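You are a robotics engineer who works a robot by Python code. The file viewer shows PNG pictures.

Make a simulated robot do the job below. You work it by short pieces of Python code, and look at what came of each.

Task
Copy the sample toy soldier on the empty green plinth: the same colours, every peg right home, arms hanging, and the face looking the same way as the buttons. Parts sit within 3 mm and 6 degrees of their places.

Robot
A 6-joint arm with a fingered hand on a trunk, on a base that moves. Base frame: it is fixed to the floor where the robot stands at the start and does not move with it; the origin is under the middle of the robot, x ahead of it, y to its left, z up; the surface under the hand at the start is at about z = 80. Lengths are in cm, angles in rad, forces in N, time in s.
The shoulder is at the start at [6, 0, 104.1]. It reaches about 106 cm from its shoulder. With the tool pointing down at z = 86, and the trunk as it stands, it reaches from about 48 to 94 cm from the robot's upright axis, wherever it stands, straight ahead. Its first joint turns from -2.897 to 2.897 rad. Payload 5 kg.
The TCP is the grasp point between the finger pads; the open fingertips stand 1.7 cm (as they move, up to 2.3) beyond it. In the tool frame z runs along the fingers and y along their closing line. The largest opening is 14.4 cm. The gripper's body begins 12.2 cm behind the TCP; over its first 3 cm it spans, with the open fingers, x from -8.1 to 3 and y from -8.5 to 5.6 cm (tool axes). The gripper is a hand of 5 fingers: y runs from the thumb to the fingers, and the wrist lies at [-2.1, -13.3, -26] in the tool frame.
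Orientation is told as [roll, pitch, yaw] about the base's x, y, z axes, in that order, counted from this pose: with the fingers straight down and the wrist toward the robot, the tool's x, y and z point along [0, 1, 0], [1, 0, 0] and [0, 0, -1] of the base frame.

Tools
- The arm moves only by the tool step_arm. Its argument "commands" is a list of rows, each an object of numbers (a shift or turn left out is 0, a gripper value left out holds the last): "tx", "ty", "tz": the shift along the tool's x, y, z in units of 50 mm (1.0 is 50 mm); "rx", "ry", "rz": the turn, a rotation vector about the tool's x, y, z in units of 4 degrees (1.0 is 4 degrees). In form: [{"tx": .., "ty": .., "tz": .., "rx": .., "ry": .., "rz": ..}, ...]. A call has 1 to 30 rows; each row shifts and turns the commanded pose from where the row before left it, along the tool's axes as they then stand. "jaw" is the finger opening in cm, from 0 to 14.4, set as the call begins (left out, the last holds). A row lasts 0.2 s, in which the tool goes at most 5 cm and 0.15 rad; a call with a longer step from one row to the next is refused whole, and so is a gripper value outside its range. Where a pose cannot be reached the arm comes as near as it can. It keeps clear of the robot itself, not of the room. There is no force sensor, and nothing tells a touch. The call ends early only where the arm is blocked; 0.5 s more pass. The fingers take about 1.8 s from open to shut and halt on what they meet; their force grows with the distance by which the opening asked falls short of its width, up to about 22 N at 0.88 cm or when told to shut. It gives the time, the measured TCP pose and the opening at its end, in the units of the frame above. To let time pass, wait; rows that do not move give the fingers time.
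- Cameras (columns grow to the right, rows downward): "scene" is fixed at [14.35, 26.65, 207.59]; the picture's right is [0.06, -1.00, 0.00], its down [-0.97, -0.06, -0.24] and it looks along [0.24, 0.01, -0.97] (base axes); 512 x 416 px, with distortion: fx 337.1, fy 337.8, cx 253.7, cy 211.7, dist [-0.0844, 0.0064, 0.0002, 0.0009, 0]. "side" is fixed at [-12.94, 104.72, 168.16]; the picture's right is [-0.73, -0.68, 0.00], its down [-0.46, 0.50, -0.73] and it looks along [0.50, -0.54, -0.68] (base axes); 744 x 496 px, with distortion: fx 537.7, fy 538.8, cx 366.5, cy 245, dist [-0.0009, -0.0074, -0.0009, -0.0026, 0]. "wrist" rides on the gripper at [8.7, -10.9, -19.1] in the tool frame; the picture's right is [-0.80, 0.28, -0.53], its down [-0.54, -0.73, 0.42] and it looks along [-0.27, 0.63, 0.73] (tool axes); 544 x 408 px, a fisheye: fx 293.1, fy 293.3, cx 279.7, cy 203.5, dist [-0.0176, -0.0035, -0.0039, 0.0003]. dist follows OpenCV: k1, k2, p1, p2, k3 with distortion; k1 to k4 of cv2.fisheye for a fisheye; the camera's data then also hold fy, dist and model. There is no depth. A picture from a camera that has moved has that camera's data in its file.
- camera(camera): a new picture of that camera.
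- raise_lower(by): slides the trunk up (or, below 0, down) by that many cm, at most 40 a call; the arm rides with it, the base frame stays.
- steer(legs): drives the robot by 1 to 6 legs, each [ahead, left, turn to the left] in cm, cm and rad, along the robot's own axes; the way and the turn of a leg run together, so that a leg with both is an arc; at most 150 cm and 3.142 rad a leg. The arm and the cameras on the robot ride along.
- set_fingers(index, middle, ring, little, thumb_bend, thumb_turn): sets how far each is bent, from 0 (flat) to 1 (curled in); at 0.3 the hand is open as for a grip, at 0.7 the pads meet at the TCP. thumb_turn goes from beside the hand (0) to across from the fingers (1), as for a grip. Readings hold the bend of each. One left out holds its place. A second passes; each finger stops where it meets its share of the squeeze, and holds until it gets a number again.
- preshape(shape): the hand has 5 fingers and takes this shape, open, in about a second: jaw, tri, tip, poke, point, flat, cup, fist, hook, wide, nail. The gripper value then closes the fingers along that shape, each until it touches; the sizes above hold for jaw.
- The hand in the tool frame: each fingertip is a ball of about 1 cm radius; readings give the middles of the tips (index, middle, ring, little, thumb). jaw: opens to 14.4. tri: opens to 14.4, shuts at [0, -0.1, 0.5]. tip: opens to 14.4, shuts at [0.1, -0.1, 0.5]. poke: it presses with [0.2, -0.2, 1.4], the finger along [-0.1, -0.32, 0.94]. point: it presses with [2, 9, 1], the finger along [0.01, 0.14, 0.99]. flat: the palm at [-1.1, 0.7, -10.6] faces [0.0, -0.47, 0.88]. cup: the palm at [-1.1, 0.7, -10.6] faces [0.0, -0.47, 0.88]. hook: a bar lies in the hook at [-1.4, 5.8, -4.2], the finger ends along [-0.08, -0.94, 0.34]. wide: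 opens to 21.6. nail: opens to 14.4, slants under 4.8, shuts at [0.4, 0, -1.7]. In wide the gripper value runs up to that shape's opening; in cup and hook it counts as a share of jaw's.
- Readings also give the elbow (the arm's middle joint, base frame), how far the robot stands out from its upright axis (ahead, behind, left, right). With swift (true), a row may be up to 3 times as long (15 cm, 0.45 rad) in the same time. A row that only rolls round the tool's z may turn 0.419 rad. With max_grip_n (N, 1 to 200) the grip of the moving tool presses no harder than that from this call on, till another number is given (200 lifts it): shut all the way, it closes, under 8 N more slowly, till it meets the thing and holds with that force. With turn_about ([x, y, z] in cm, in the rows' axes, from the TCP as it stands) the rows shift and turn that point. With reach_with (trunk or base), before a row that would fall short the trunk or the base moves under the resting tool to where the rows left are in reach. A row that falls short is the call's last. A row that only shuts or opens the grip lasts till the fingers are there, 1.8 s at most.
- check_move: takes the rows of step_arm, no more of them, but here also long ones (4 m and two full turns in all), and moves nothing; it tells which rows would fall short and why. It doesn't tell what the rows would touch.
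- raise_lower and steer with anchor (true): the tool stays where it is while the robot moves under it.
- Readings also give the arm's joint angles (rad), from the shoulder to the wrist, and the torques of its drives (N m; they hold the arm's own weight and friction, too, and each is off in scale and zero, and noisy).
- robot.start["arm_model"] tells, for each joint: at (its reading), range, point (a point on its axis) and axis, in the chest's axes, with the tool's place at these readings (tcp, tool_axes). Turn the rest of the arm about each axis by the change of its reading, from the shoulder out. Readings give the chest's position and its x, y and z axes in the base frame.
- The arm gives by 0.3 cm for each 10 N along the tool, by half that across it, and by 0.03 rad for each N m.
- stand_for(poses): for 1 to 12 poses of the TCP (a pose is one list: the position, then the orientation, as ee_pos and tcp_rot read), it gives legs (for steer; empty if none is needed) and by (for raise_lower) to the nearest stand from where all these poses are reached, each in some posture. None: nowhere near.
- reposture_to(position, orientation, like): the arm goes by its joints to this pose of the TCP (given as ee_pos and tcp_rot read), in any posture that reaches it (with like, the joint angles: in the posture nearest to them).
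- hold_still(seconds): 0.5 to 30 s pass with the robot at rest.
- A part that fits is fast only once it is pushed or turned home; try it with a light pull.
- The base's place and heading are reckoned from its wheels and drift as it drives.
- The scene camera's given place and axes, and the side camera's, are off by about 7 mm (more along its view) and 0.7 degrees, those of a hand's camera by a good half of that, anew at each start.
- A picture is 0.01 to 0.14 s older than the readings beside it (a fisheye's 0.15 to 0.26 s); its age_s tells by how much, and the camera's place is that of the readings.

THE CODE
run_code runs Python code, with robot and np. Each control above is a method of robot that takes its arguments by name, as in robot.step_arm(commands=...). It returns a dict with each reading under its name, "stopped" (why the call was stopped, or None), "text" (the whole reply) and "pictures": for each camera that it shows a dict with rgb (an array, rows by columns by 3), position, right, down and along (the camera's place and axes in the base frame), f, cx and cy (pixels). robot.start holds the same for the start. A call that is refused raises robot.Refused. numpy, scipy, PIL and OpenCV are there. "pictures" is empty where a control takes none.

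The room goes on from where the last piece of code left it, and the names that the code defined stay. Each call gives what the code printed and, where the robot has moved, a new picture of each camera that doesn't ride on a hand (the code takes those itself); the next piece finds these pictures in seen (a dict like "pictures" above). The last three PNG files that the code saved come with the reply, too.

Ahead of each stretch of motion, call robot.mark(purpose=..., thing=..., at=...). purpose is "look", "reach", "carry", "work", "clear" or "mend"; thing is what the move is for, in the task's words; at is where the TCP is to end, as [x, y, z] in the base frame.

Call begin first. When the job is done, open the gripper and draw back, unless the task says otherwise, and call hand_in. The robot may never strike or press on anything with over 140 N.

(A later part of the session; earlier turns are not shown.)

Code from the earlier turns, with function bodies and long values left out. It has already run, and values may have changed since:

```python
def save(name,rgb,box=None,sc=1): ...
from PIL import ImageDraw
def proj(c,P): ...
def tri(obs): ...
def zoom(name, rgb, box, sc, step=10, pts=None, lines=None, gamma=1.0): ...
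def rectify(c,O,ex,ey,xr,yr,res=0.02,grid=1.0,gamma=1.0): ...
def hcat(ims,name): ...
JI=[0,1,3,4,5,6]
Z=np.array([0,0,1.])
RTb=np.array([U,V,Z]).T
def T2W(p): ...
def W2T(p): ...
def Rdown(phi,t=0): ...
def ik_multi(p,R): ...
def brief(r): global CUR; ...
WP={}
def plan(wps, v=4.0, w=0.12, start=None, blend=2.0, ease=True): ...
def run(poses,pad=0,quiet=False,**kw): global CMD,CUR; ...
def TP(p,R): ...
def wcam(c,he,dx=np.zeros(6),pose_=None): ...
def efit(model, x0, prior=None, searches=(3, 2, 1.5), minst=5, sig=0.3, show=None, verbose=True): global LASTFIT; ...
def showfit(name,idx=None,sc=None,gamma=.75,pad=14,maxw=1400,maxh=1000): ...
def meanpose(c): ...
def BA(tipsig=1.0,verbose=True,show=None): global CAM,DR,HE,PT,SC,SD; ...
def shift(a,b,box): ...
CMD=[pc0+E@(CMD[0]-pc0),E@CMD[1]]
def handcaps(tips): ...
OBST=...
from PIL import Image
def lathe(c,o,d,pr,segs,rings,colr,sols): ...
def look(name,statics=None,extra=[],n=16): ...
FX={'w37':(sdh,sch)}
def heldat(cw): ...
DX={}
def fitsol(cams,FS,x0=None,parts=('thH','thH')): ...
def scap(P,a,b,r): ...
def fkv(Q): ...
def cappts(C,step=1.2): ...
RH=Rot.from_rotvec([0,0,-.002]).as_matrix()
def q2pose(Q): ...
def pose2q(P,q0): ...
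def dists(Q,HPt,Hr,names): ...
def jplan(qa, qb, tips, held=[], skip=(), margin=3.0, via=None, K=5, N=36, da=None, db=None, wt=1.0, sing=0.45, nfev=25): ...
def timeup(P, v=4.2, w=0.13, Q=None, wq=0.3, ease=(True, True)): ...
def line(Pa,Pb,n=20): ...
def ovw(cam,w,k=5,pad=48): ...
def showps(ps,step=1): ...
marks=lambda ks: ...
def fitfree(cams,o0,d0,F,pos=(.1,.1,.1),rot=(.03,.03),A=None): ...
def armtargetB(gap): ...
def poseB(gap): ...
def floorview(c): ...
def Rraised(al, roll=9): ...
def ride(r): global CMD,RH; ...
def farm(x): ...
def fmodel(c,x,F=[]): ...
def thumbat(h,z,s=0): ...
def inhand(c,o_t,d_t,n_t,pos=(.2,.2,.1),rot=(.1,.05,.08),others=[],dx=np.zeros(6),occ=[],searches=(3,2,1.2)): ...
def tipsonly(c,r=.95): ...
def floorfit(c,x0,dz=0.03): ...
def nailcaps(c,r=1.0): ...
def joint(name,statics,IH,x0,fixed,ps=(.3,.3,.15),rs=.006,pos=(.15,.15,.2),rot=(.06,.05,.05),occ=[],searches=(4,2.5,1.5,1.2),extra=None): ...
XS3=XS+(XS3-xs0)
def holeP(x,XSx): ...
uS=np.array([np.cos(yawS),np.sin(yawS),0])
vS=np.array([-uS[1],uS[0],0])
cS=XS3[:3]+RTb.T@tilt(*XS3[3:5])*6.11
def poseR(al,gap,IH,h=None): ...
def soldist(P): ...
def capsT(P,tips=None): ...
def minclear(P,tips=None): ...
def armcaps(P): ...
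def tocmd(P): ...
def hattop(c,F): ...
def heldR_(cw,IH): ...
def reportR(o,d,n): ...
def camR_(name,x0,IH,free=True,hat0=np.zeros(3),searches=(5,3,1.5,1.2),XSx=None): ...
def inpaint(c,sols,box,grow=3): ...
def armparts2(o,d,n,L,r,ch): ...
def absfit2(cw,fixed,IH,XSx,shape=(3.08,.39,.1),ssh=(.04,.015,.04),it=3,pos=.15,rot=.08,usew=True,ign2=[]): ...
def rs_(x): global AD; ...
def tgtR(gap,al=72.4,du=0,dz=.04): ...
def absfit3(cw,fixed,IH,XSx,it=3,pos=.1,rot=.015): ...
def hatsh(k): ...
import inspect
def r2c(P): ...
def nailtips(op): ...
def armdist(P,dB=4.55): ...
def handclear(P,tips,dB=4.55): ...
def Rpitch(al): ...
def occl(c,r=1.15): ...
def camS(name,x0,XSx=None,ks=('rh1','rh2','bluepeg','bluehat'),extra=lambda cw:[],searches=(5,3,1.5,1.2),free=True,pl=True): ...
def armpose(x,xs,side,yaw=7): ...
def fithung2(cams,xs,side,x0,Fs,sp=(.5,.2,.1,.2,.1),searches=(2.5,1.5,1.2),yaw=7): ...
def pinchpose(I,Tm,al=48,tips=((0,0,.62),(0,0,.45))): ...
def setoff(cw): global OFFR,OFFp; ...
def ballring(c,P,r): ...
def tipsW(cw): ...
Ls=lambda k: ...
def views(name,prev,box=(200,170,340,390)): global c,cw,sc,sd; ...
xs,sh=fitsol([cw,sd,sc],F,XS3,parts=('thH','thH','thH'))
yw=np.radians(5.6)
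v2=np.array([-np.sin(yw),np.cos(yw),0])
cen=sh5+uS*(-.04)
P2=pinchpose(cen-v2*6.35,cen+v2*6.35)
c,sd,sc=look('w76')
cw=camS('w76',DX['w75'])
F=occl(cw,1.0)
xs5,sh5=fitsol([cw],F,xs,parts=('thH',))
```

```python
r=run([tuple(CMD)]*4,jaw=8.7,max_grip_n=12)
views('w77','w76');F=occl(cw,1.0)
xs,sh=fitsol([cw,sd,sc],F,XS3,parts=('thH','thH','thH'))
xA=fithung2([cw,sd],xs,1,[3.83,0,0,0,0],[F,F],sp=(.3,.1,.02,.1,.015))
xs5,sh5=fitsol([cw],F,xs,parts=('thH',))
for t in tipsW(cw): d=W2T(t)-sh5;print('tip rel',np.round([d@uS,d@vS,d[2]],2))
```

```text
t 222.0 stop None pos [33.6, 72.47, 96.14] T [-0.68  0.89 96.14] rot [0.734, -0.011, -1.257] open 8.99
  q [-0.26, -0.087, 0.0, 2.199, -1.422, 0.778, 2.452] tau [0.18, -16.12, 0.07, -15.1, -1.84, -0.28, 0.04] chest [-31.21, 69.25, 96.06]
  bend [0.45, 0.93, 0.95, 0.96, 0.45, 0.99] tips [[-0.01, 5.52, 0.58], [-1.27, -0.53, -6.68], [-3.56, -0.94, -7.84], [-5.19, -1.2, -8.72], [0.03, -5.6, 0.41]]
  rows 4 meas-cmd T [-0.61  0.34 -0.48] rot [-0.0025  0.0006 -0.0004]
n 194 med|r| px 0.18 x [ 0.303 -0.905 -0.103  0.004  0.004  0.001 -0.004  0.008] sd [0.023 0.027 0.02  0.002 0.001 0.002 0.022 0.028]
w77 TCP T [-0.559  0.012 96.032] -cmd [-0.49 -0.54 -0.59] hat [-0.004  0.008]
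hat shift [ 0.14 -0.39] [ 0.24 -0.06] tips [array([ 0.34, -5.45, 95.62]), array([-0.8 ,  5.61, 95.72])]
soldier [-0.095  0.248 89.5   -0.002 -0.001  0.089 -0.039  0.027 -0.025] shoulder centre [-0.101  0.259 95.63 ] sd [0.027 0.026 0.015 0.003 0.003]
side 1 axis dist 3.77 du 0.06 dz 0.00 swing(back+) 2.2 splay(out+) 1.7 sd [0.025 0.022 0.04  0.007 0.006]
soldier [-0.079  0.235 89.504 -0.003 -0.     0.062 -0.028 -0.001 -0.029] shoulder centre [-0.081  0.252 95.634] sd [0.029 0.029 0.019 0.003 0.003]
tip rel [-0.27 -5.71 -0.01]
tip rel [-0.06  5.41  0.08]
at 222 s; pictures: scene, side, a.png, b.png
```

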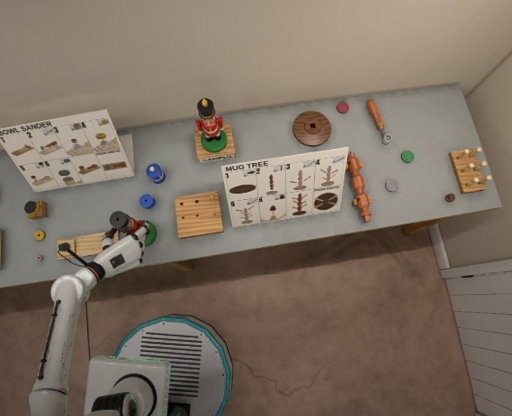

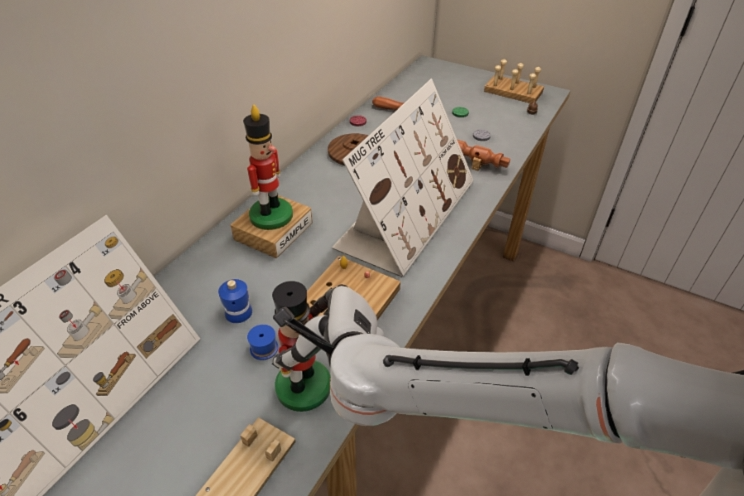

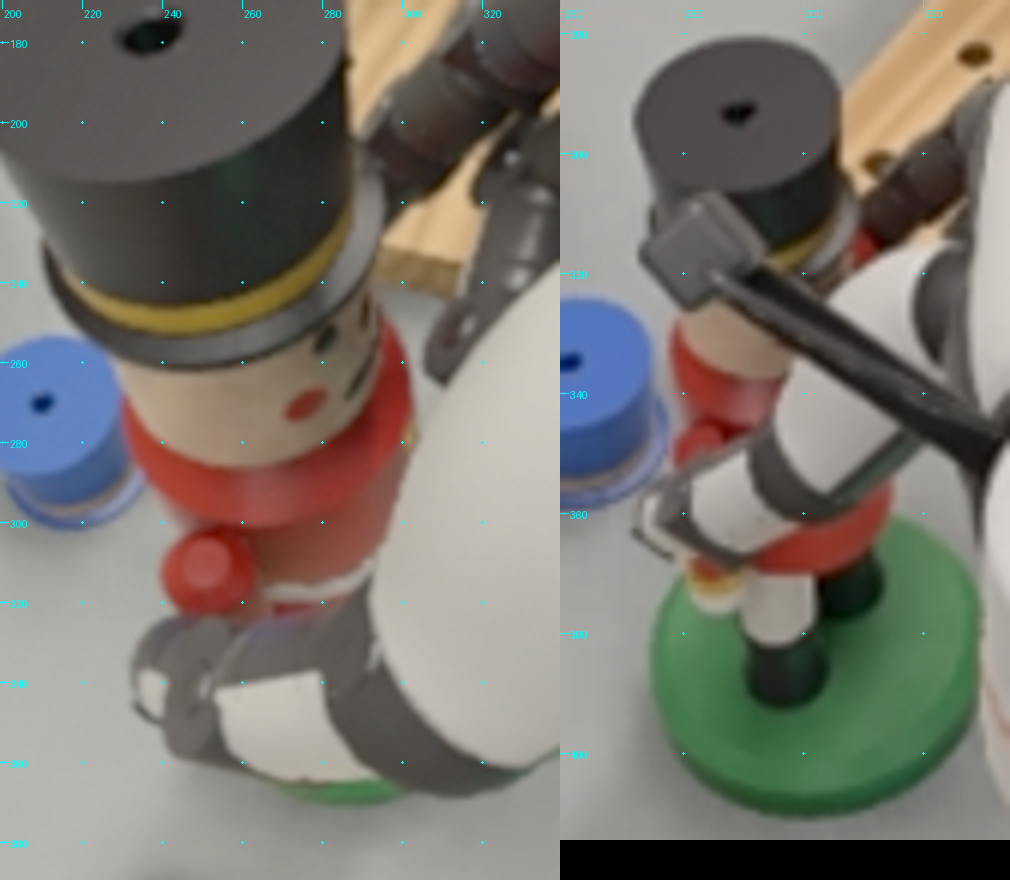

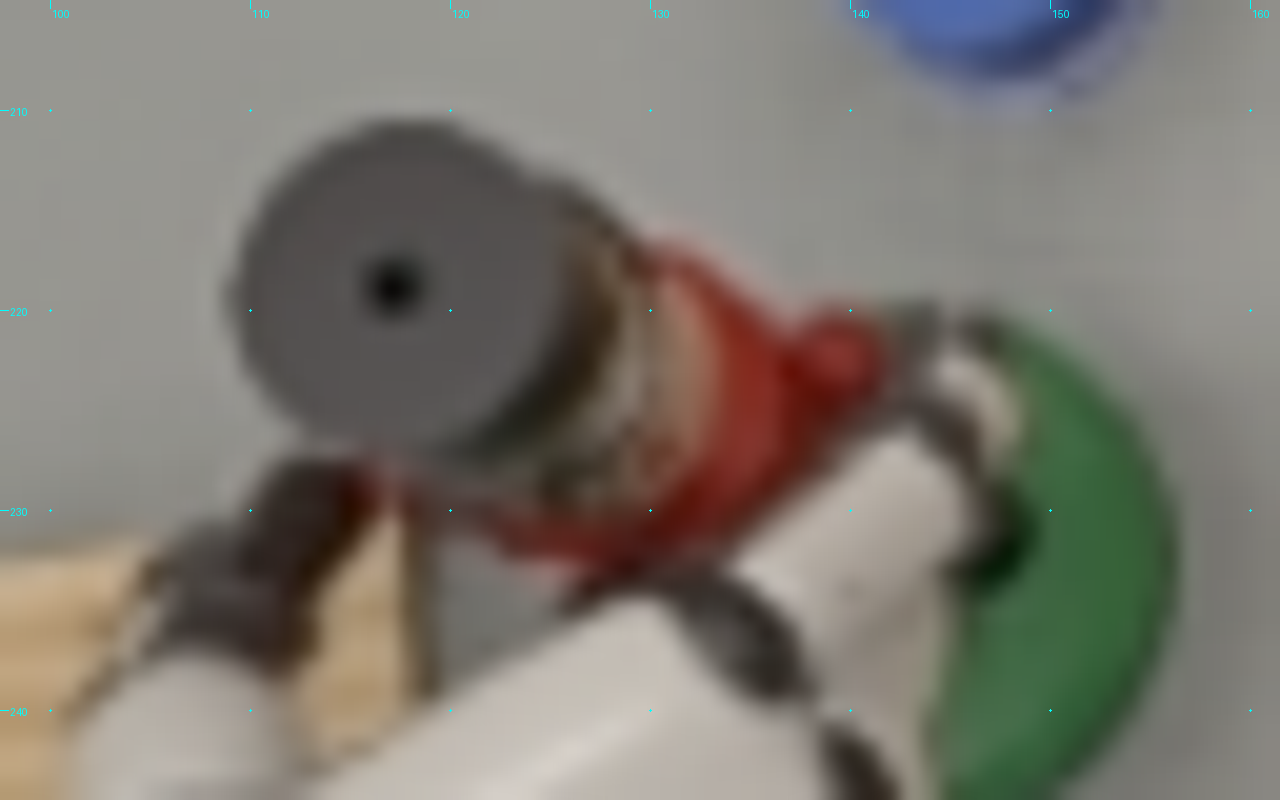

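```python
NP=T2W([2.71,-28.13,83.6]);PP=T2W([8.72,-28.02,84.4])
L=[]
for k,cc in CAM.items():
    if 'rgb' not in cc: continue
    uv=proj(cc,NP)[0];d=NP-cc['position'];ds=np.linalg.norm(d)
    if 12<uv[0]<532 and 12<uv[1]<396 and d@cc['along']>0 and cc['model']=='fisheye':
        px=cc['rgb'][int(uv[1]),int(uv[0])]
        if px[0]>px[1]*1.25: L.append((ds,k,uv,np.degrees(np.arcsin(-d[2]/ds))))
L.sort(key=lambda t:t[0])
for l in L[:24]: print(round(l[0],1),l[1],l[2].round(0),'elev %.0f'%l[3],(RTb.T@(CAM[l[1]]['position']-NP)).round(0))
def crop3(k,P,half=2.2,n=300,gamma=.8):
    cc=CAM[k] if isinstance(k,str) else k;v=P-np.array(cc['position']);v/=np.linalg.norm(v);ex=np.cross(v,Z);ex/=np.linalg.norm(ex);ey=np.cross(ex,v)
    im=rectify(cc,P,ex,ey,(-half,half),(-half,half),res=2*half/n,grid=1,gamma=gamma);ImageDraw.Draw(im).text((20,n-14),k if isinstance(k,str) else '',fill='yellow');return im
def grid(ims,nc,name):
    w,h=ims[0].size;o=Image.new('RGB',(w*nc,h*(-(-len(ims)//nc))))
    for i,im in enumerate(ims):o.paste(im,((i%nc)*w,(i//nc)*h))
    o.save(name)
grid([crop3(l[1],NP,1.8) for l in L[:12]],4,'a.png');grid([crop3(l[1],PP,3) for l in L[:12]],4,'b.png')
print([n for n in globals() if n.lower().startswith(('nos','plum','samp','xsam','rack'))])
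```

```text
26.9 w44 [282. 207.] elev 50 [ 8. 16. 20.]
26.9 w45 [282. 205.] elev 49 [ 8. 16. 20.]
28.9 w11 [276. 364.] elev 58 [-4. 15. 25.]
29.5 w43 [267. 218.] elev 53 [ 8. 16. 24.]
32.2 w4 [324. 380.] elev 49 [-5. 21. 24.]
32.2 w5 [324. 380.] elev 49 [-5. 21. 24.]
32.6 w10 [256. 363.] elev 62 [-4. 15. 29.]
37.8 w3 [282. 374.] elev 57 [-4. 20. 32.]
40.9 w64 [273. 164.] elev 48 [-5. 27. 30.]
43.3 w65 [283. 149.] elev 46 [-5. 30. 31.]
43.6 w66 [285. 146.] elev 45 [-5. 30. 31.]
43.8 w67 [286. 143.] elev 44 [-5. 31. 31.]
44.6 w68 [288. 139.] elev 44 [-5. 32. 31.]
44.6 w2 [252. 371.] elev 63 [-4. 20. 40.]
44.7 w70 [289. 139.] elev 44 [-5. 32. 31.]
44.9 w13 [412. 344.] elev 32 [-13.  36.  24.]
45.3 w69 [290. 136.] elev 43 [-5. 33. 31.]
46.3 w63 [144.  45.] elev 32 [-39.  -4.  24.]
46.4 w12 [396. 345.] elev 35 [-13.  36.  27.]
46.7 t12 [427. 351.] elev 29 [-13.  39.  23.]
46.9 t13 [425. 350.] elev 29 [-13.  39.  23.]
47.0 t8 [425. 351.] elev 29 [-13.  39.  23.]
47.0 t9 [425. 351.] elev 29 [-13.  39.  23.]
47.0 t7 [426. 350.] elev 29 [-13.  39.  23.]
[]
at 222 s; pictures: a.png, b.png
```

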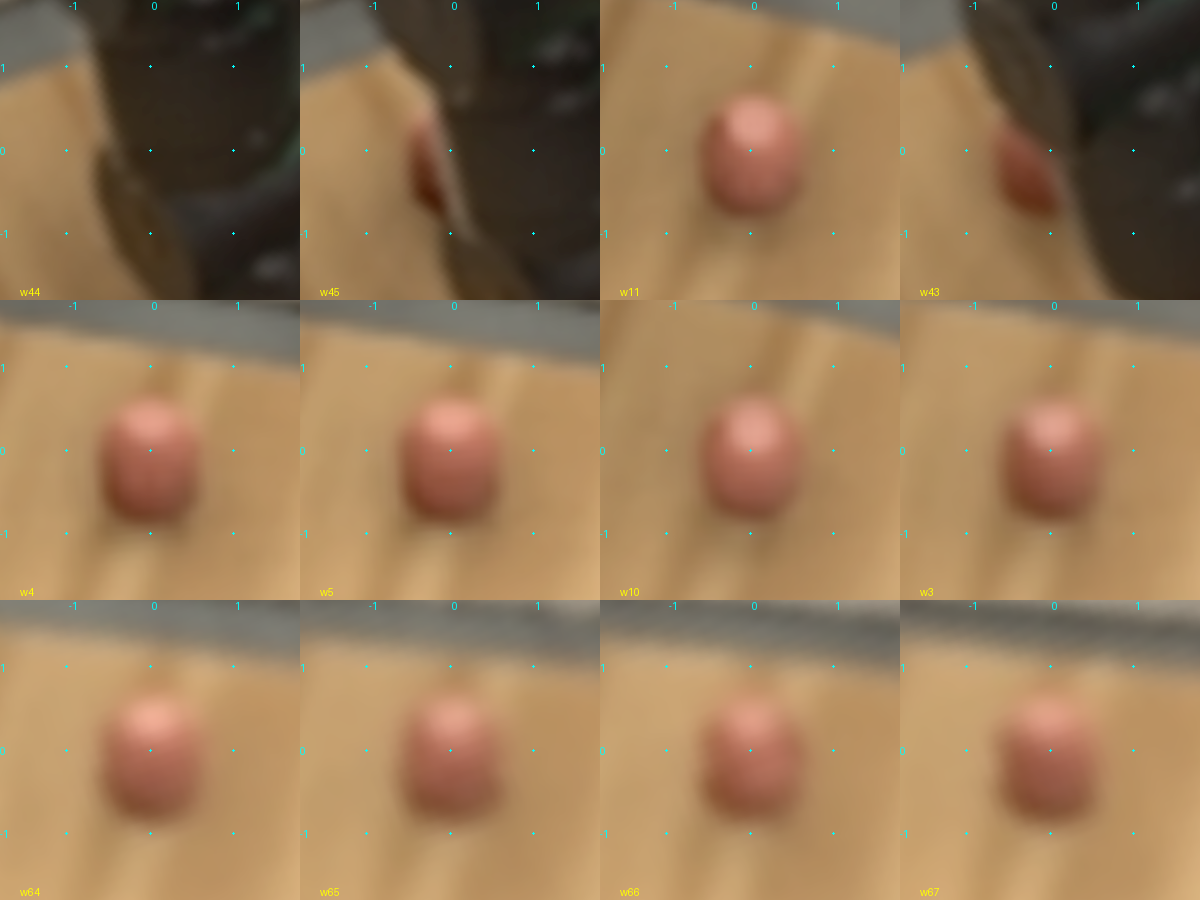

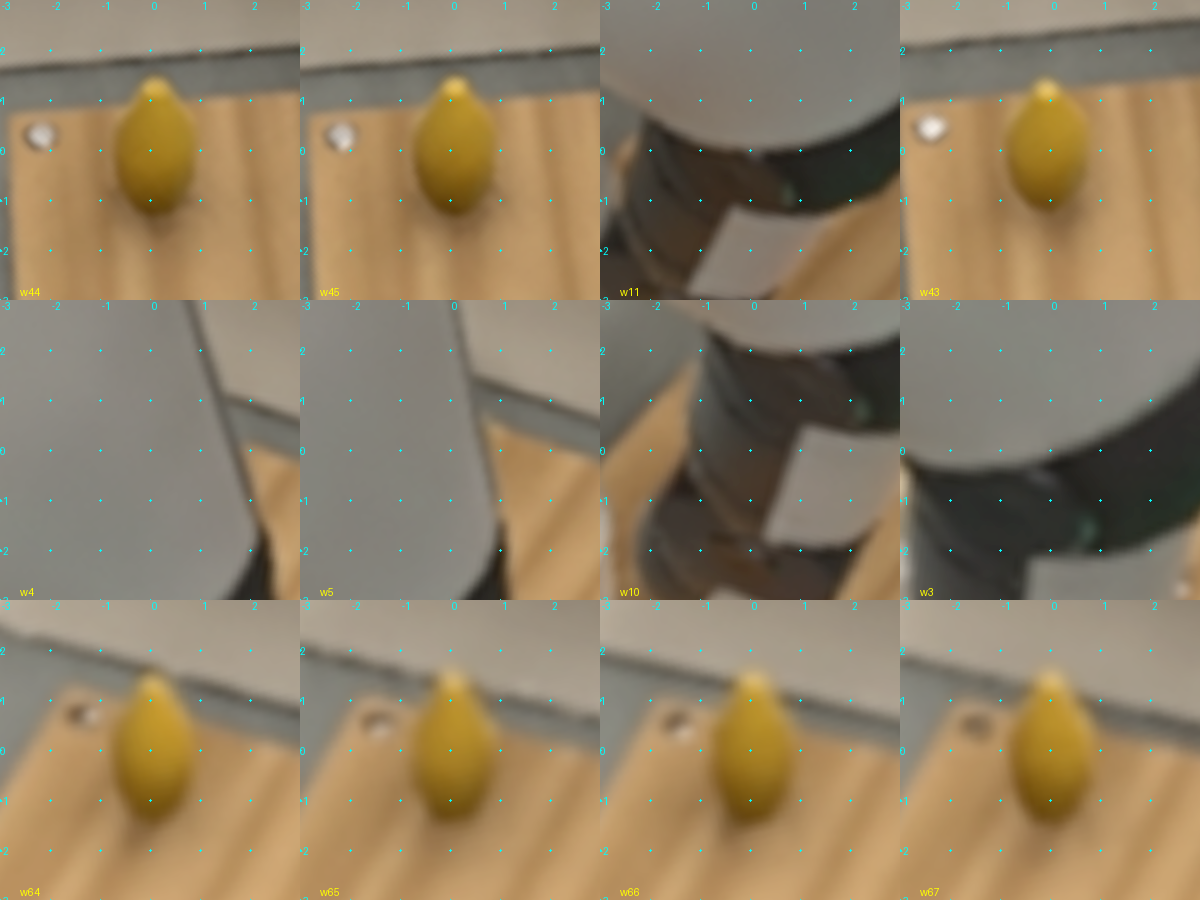

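```python
def nprof(x): return [(0.02,0),(x[0],0.001),(x[1],x[2]),(x[3],x[4]),(0.02,x[4]+.002)]
ks=['w4','w5','w11','w10','w3','w64','w65','w66','w67','w13','w12','t12','t8','w63']
def nm(x): 
    return [lathe(CAM[k],T2W([x[5]+x[7+2*i],x[6]+x[8+2*i],82.72]),Z,nprof(x),[(1,4),(2,3)],[(1,24),(2,24),(3,20)],[],[]) for i,k in enumerate(ks)]
x0=np.r_[.58,.6,.95,.3,1.45,2.71,-28.13,np.zeros(2*len(ks))]
xn,s=efit(nm,x0,prior=lambda x:np.r_[x[7:]/.03,(x[:5]-x0[:5])/.2],searches=(2,1.5,1.2),minst=3,verbose=False);print(xn[:7].round(3),s[:7].round(3));showfit('a.png',idx=[0,2,5,9,11,13],pad=5)
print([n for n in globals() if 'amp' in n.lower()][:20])
# sample nose
S0=tri([(CAM['w73'],(187,54)),(FX['w73'][0],(268,150))]);print(W2T(S0[0]),S0[1])
L=[]
for k,cc in CAM.items():
    if 'rgb' not in cc: continue
    uv=proj(cc,S0[0])[0];d=S0[0]-cc['position'];ds=np.linalg.norm(d)
    if 12<uv[0]<532 and 12<uv[1]<396 and d@cc['along']>0 and cc['model']=='fisheye': L.append((ds,k))
L.sort();grid([crop3(l[1],S0[0],3.5) for l in L[:12]],4,'b.png')
HPt_=T2W([-0.1-2.42*np.cos(np.radians(6)),0.25-2.42*np.sin(np.radians(6)),99.95]);L=[]
for k,cc in CAM.items():
    if 'rgb' not in cc or not k.startswith('w') or not k[1:].isdigit() or int(k[1:])<36: continue
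    uv=proj(cc,HPt_)[0];d=HPt_-cc['position'];ds=np.linalg.norm(d)
    if 12<uv[0]<532 and 12<uv[1]<396 and d@cc['along']>0: L.append((-(d@(RTb@uS))/ds,k))
L.sort();print([(round(-a,2),k) for a,k in L[:12]]);grid([crop3(l[1],HPt_,2.5) for l in L[:12]],4,'c.png')
```

```text
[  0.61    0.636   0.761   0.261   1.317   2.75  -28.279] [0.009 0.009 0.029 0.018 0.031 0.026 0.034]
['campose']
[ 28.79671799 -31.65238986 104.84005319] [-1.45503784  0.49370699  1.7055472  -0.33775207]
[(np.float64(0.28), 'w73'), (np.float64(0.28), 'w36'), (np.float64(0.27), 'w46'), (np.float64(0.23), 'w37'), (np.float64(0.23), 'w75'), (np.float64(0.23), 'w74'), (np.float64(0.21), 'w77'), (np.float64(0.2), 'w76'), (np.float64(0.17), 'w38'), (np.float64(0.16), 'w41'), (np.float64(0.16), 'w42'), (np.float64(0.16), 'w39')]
at 222 s; pictures: a.png, b.png, c.png
```

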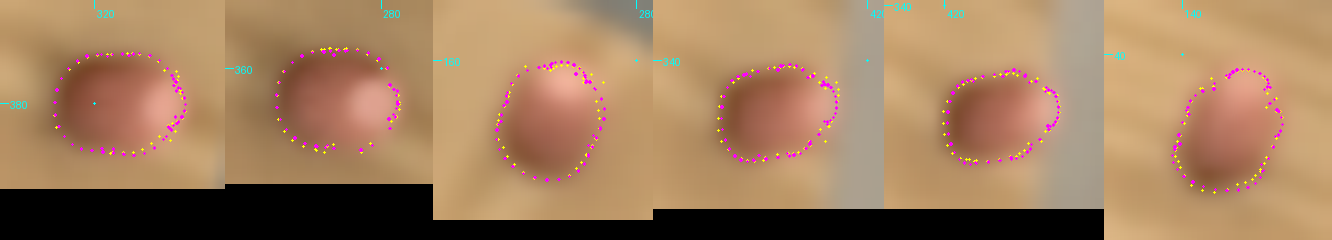

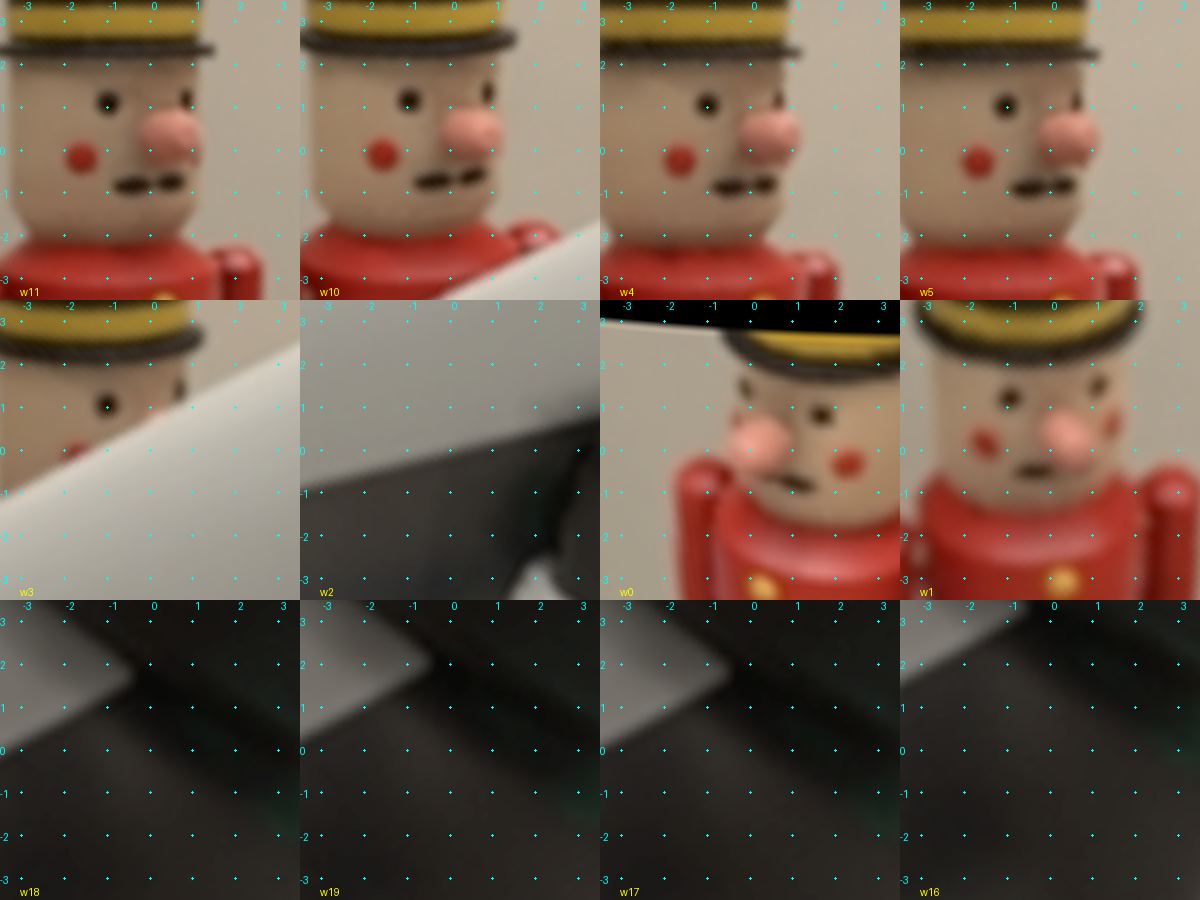

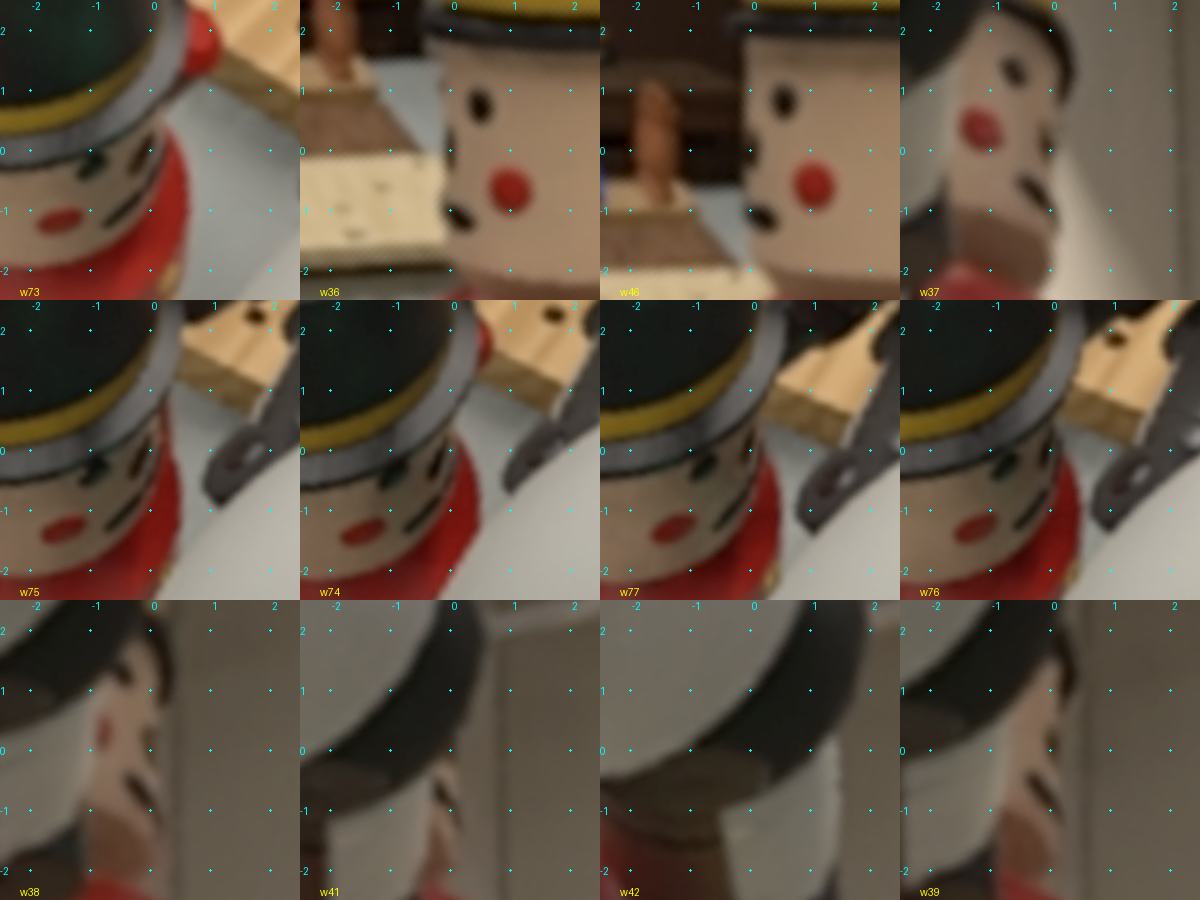

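```python
L=[(k,round(float(c_['tips'][0][1]-c_['tips'][4][1]),2),round(float(c_['tips'][0][2]),1)) for k,c_ in WP.items() if 'tips' in c_];print(L)
def tipcrop(k,half=3.2,n=560,gamma=.5):
    c_=WP[k];meanpose(c_);cc=wcam(c_,HE);P=cc['tp']+cc['tR']@(c_['tips'][0]+c_['tips'][4])/2
    uv=proj(cc,P)[0];b=(int(uv[0]-40),int(uv[1]-40),int(uv[0]+40),int(uv[1]+40))
    im=zoom(None,c_['rgb'],b,7,step=20,gamma=gamma,lines=[ballring(cc,t,.9) for t in tipsW(cc)]);ImageDraw.Draw(im).text((20,n-14),k,fill='yellow');return im
ks=[k for k,d,z in L if z<-1];print(ks)
grid([tipcrop(k) for k in (ks[:5]+['w72'])],3,'a.png')
```

```text
[('w2', 8.49, 0.7), ('w3', 8.49, 0.7), ('w4', 6.71, 0.5), ('w5', 3.32, 0.6), ('w6', 3.4, 0.6), ('w7', 3.4, 0.6), ('w8', 3.32, 0.5), ('w9', 3.41, 0.5), ('t0', 3.41, 0.5), ('t1', 3.41, 0.5), ('t2', 3.41, 0.5), ('t3', 3.42, 0.5), ('t4', 3.26, 0.5), ('t5', 3.24, 0.5), ('t6', 3.22, 0.5), ('t7', 3.21, 0.5), ('t8', 3.23, 0.5), ('t9', 3.13, 0.5), ('t10', 3.13, 0.5), ('t11', 3.13, 0.5), ('t12', 3.14, 0.5), ('t13', 3.14, 0.5), ('t14', 3.14, 0.5), ('t15', 2.5, 0.6), ('t16', 2.29, 0.6), ('t17', 2.22, 0.6), ('t18', 2.28, 0.6), ('w10', 6.58, 0.6), ('w11', 3.26, 0.6), ('w12', 3.02, 0.7), ('w13', 3.03, 0.7), ('w14', 11.22, 0.6), ('w15', 7.03, 0.6), ('w16', 6.96, 0.7), ('w17', 6.96, 0.7), ('w18', 6.96, 0.7), ('w19', 6.96, 0.7), ('w20', 9.87, 0.7), ('w21', 5.97, 0.6), ('w22', 5.95, 0.5), ('w23', 5.84, 0.4), ('w24', 5.84, 0.4), ('w25', 3.81, 0.6), ('w26', 3.74, 0.5), ('w27', 3.77, 0.6), ('w28', 6.11, 0.5), ('w29', 6.11, 0.5), ('w30', 9.31, 0.4), ('w31', 6.32, 0.6), ('w32', 6.27, 0.6), ('w33', 6.27, 0.6), ('w34', 5.04, 0.6), ('w35', 3.11, 0.5), ('w36', 3.12, 0.6), ('w37', 3.07, 0.5), ('w38', 3.02, 0.5), ('w39', 3.02, 0.5), ('w40', 3.02, 0.5), ('w41', 3.02, 0.5), ('w42', 5.89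, 0.6), ('w43', 6.0, 0.6), ('w44', 5.08, 0.5), ('w45', 3.15, 0.6), ('w46', 1.2, 0.5), ('w47', 6.16, 0.5), ('w48', 6.16, 0.5), ('w49', 4.57, 0.5), ('w50', 3.22, 0.5), ('w51', 1.64, 0.6), ('w52', 4.6, -0.9), ('w53', 4.9, -1.6), ('w54', 4.9, -1.6), ('w55', 3.68, -1.6), ('w55b', 3.68, -1.6), ('w56', 2.49, -1.5), ('w57', 4.96, -1.6), ('w58', 4.96, -1.6), ('w59', 3.3, -1.6), ('w60', 3.3, -1.6), ('w61', 3.2, -1.5), ('w61b', 3.2, -1.5), ('w62', 3.2, -1.5), ('w63', 3.0, -1.5), ('w64', 3.05, -1.6), ('w65', 3.05, -1.6), ('w66', 3.05, -1.6), ('w67', 3.11, -1.5), ('w68', 3.11, -1.5), ('w69', 3.11, -1.5), ('w70', 3.11, -1.5), ('w71', 3.11, -1.5), ('w72', 4.88, -1.6), ('w73', 14.02, 0.6), ('w74', 15.01, 0.6), ('w75', 12.83, 0.6), ('w76', 12.83, 0.6), ('w77', 11.12, 0.6)]
['w53', 'w54', 'w55', 'w55b', 'w56', 'w57', 'w58', 'w59', 'w60', 'w61', 'w61b', 'w62', 'w63', 'w64', 'w65', 'w66', 'w67', 'w68', 'w69', 'w70', 'w71', 'w72']
at 222 s; pictures: a.png
```

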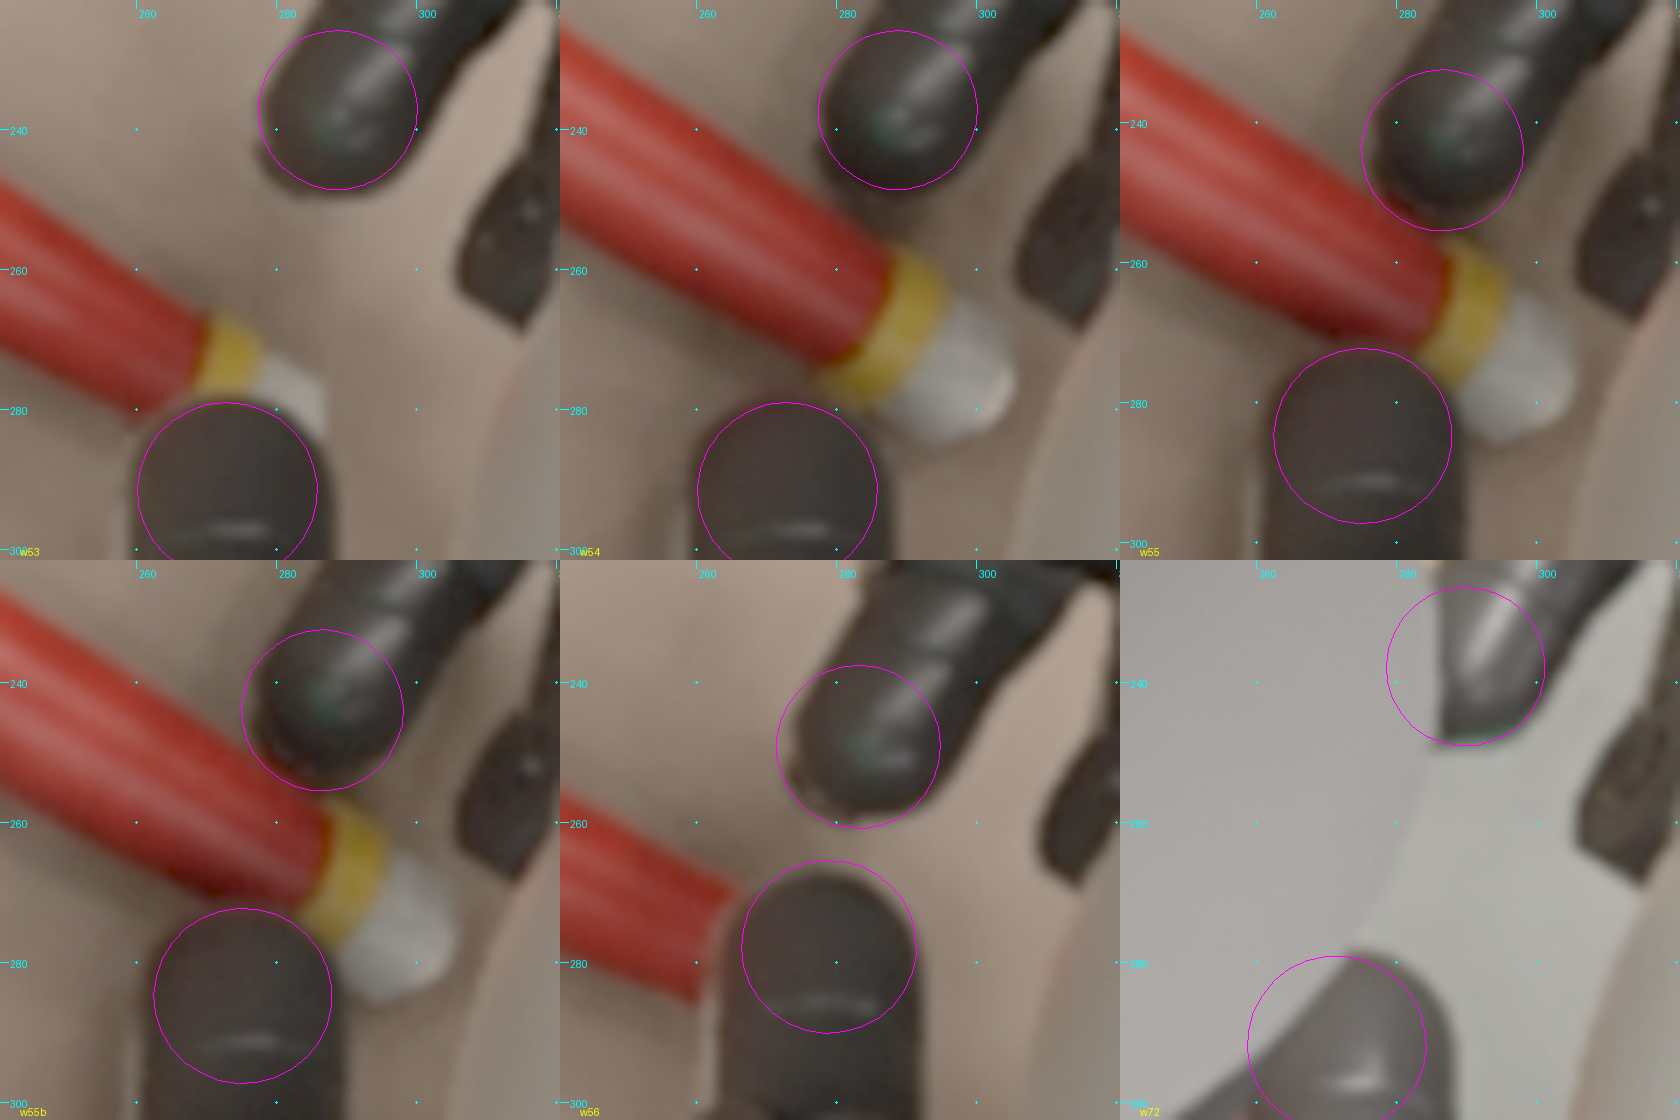

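```python
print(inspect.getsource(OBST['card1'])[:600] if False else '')
def tiptips(op):
    y=op/2+1.05;return np.array([[.1,y-.08,.55],[-1.27,-.6,-6.6],[-3.55,-.95,-7.9],[-5.15,-1.15,-8.85],[0.05,-y-.08,.45]])
pcT=np.array([.08,-.08,.5])
OBST['armB']=lambda P: armdist(P,3.8)[1]
NOSE=np.array([2.74,-28.24,82.72]);ch=np.array(CUR['chest position'])
def evalpose(P,tips,skip=()):
    out=[]
    for q in ik_multi(RH@(P[0]-ch),RH@P[1]):
        H,r=cappts(handcaps(tips)[3:-11]+handcaps(tips)[-10:]);names=[k for k in OBST if k not in skip and k!='wall'];D=dists(q[None],H,r,names)[0][0]
        out.append((q[JI].round(2),{k:round(float(d),1) for k,d in zip(names,D) if d<2.5}))
    return out
for t in(65,72):
  for phi in(15,30,45,60,75,90):
    R=Rdown(phi,t);P=TP(NOSE+Z*1.15-R@pcT,R)
    for o in evalpose(P,tiptips(3),skip=('nose',)): print('pick',phi,t,*o)
hole=np.array([-0.09,0.25,99.95])-uS*2.42
def Rplace(psi,t):
    # psi: where the hand lies, 0 above, +90 on the -v side
    w=np.cos(np.radians(psi))*Z-np.sin(np.radians(psi))*vS;t=np.radians(t);z=np.cos(t)*uS-np.sin(t)*w;x=np.sin(t)*uS+np.cos(t)*w;return np.array([x,np.cross(z,x),z]).T
for psi in(-90,-60,-30,0,30,60,90):
    R=Rplace(psi,70);P=TP(hole-uS*.95-R@pcT+Z*.25,R)
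    for o in evalpose(P,tiptips(1.2)): print('place',psi,*o)
print('now',np.array(CUR['joint angles'])[JI])
```

```text
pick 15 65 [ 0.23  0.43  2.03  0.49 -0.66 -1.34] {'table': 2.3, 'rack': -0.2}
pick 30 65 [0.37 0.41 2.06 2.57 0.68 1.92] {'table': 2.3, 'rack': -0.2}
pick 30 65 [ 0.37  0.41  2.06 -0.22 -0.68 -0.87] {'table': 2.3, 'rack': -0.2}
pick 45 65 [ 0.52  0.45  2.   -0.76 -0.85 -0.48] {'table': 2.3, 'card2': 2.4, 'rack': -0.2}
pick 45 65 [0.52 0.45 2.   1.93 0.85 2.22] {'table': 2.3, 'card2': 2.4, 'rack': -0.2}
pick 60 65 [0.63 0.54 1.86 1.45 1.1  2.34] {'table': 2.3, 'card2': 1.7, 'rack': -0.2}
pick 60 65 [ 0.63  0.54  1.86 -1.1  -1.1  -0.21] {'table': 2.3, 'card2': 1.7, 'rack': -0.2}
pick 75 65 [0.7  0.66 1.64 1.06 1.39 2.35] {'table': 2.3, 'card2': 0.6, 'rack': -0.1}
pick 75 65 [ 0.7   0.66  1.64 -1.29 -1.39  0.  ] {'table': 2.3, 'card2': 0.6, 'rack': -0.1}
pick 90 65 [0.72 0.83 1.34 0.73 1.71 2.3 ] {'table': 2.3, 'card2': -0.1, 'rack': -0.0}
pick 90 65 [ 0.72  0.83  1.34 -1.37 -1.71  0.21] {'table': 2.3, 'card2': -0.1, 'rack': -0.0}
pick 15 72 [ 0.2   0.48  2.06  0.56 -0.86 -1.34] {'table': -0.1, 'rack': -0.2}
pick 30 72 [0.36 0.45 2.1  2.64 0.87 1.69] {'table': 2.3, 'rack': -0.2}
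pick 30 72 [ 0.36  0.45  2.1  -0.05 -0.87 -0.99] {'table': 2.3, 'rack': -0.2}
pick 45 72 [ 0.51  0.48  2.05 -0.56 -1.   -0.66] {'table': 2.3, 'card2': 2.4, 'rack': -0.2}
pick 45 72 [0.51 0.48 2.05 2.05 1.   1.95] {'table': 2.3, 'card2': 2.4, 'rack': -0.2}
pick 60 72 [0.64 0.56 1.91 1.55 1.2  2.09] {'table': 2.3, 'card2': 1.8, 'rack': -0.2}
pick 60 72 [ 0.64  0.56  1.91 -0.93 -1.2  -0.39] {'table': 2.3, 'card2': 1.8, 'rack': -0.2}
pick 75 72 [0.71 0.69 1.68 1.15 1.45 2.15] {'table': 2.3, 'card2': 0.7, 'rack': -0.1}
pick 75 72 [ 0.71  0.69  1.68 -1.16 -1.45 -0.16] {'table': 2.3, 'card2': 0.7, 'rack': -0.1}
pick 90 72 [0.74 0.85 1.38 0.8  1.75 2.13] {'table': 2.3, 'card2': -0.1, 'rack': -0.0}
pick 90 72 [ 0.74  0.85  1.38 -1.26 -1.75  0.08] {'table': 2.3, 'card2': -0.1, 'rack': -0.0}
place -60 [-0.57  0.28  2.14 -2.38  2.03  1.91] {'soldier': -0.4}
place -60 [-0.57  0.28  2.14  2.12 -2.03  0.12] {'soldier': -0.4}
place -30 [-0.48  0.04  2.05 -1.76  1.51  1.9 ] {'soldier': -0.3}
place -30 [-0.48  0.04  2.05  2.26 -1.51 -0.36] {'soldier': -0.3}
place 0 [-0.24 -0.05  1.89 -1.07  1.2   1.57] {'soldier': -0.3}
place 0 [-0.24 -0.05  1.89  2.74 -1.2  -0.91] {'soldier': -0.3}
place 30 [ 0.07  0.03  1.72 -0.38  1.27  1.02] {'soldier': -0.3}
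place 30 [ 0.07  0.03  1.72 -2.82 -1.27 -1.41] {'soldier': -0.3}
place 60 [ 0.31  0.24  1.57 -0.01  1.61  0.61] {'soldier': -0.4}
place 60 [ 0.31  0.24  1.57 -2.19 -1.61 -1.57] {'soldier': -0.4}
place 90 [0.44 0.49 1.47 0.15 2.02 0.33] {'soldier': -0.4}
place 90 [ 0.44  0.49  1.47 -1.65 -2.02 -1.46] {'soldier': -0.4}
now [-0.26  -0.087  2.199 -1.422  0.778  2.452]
at 222 s; pictures: none, as the robot has not moved
```

```python
setoff(CAM['w77'])
tPick=70;phPick=50;Rk=Rdown(phPick,tPick)
Pk=TP(NOSE+Z*.93-Rk@pcT,Rk);Pk0=TP(NOSE+Z*(.93+5.5)-Rk@pcT-Rk[:,2]*1.5,Rk)
qk0=pose2q(Pk0,[.55,.45,0,2,1.8,1.05,2.1]);print(qk0.round(2))
Pb=TP(W2T(CAM['w77']['tp'])+[-7.5,-2.0,2.6],Rpitch(58))
qb=pose2q(Pb,CUR['joint angles']);print(qb.round(2))
ps=plan([TP(W2T(CAM['w77']['tp'])+[-3.0,-.35,1.4],Rpitch(50)),Pb],v=2.4,w=.08,start=(CAM['w77']['tp'],CAM['w77']['tR']))
for P in ps: print(W2T(P[0]).round(1),handclear(P,tiptips(14),3.8))
cc=wcam(dict(WP['w77']),HE,pose_=Pb);print('hole px',proj(cc,T2W(hole)),'cos',-(T2W(hole)-cc['position'])@(RTb@uS)/np.linalg.norm(T2W(hole)-cc['position']),'armB hand',proj(cc,T2W(cS-vS*3.8-Z*6)),'armA hand',proj(cc,T2W(cS+vS*3.8-Z*6)))
Q=jplan(qb,qk0,tiptips(8),margin=3.5,db=RTb@np.array([.35,-.3,-.89]));P_=q2pose(Q);psB=timeup(P_,Q=Q);showps(psB,2);print(len(psB))
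```

```text
real-cmd [-0.49 -0.54 -0.59] [0.0031 0.0034 0.0008]
[0.56 0.35 0.   2.04 1.78 0.96 2.22]
[-0.17 -0.28  0.    2.23 -1.11  0.88  1.9 ]
[-1.5 -0.1 96.5] (np.float64(2.65), array([-1.2,  1.9, -5.4]), array([2.21, 2.6 ]))
[-3.4 -0.4 97.3] (np.float64(4.16), array([-1.2,  1.4, -5.6]), array([3.06, 3.51]))
[-5.2 -1.  97.9] (np.float64(5.07), array([ 0. , -8.1,  0.4]), array([4.36, 5.04]))
[-7.1 -1.6 98.4] (np.float64(6.02), array([ 0. , -8.1,  0.4]), array([5.9 , 6.89]))
[-8.1 -2.  98.6] (np.float64(6.62), array([ 0. , -8.1,  0.4]), array([6.75, 7.85]))
hole px [[198.37977955 254.36391898]] cos -0.36915563056431955 armB hand [[211.45898586 266.97275173]] armA hand [[184.55332428 325.20911821]]
cost 15.0 len 29 turn 3.65 min|q6| 0.83 {'card2': (3.1, 299), 'soldier': (3.5, 46)}
0 [-8.2 -2.5 98.5] x [0.84 0.04 0.54] z [ 0.54  0.08 -0.84]
2 [-8.4 -4.5 98.1] x [ 0.8  -0.19  0.57] z [ 0.6   0.14 -0.79]
4 [-8.4 -6.4 97.6] x [ 0.72 -0.42  0.56] z [ 0.67  0.18 -0.72]
6 [-8.  -8.2 97.2] x [ 0.6  -0.63  0.5 ] z [ 0.74  0.19 -0.65]
8 [ -7.5 -10.   96.8] x [ 0.46 -0.79  0.4 ] z [ 0.8   0.18 -0.57]
10 [ -6.7 -11.8  96.3] x [ 0.3  -0.92  0.26] z [ 0.86  0.15 -0.49]
12 [ -5.8 -13.5  95.8] x [ 0.14 -0.99  0.09] z [ 0.91  0.09 -0.41]
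14 [ -4.8 -15.3  95.3] x [-0.01 -1.   -0.09] z [ 0.94  0.02 -0.34]
16 [ -3.9 -17.   94.7] x [-0.15 -0.95 -0.28] z [ 0.96 -0.07 -0.28]
18 [ -3.  -18.8  94.1] x [-0.26 -0.85 -0.46] z [ 0.96 -0.17 -0.24]
20 [ -2.1 -20.6  93.5] x [-0.34 -0.7  -0.63] z [ 0.94 -0.27 -0.21]
22 [ -1.3 -22.5  92.9] x [-0.39 -0.51 -0.77] z [ 0.9  -0.37 -0.21]
24 [ -0.4 -24.3  92.3] x [-0.39 -0.3  -0.87] z [ 0.86 -0.46 -0.22]
26 [  0.5 -25.8  91.5] x [-0.35 -0.07 -0.93] z [ 0.8  -0.54 -0.26]
28 [  1.2 -26.8  90.3] x [-0.28  0.16 -0.95] z [ 0.74 -0.59 -0.32]
30
at 222 s; pictures: none, as the robot has not moved
```

```python
robot.mark(purpose='clear',thing='arms',at=[float(v) for v in r2c(Pb)[0]])
r=robot.preshape(shape='tip');brief(r)
r=run([r2c(P) for P in ps],max_grip_n=200)
c,sd,sc=look('w78');cw=camS('w78',DX['w77'])
save('a.png',c['rgb'],(100,140,340,380),4)
zoom('b.png',sd['rgb'],(230,270,350,410),7,step=20,gamma=.8)
zoom('c.png',sc['rgb'],(98,200,162,250),18,step=10,gamma=.8)
```

```text
t 222.9 stop None pos [33.61, 72.5, 96.13] T [-0.66  0.92 96.13] rot [0.734, -0.011, -1.257] open 13.82
  q [-0.26, -0.087, 0.0, 2.199, -1.422, 0.778, 2.452] tau [0.79, -16.87, 0.04, -15.15, -1.87, -0.29, 0.05] chest [-31.21, 69.26, 96.06]
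  bend [0.32, 0.93, 0.95, 0.96, 0.3, 0.97] tips [[0.16, 7.71, 0.52], [-1.27, -0.53, -6.68], [-3.56, -0.94, -7.84], [-5.19, -1.2, -8.72], [0.11, -8.18, 0.32]]
t 225.2 stop None pos [26.81, 68.84, 98.88] T [-8.1  -1.17 98.88] rot [0.563, -0.008, -1.225] open 13.23
  q [-0.197, -0.283, 0.0, 2.234, -1.129, 0.894, 1.923] tau [1.07, -12.64, -0.05, -15.9, -1.82, -1.24, 0.06] chest [-31.23, 69.25, 96.06]
  bend [0.31, 0.93, 0.95, 0.96, 0.32, 0.97] tips [[-0.04, 8.11, 0.38], [-1.27, -0.53, -6.68], [-3.56, -0.94, -7.84], [-5.19, -1.2, -8.72], [-0.03, -8.31, 0.27]]
  rows 5 meas-cmd T [-0.52  0.28 -0.34] rot [-0.0043 -0.002   0.0045]
n 284 med|r| px 0.16 x [ 0.118 -0.847 -0.136  0.006  0.002 -0.    -0.121  0.009] sd [0.046 0.037 0.054 0.002 0.003 0.001 0.09  0.032]
w78 TCP T [-8.154 -1.932 98.718] -cmd [-0.58 -0.48 -0.51] hat [-0.121  0.009]
at 230 s; pictures: scene, side, a.png, b.png, c.png
```

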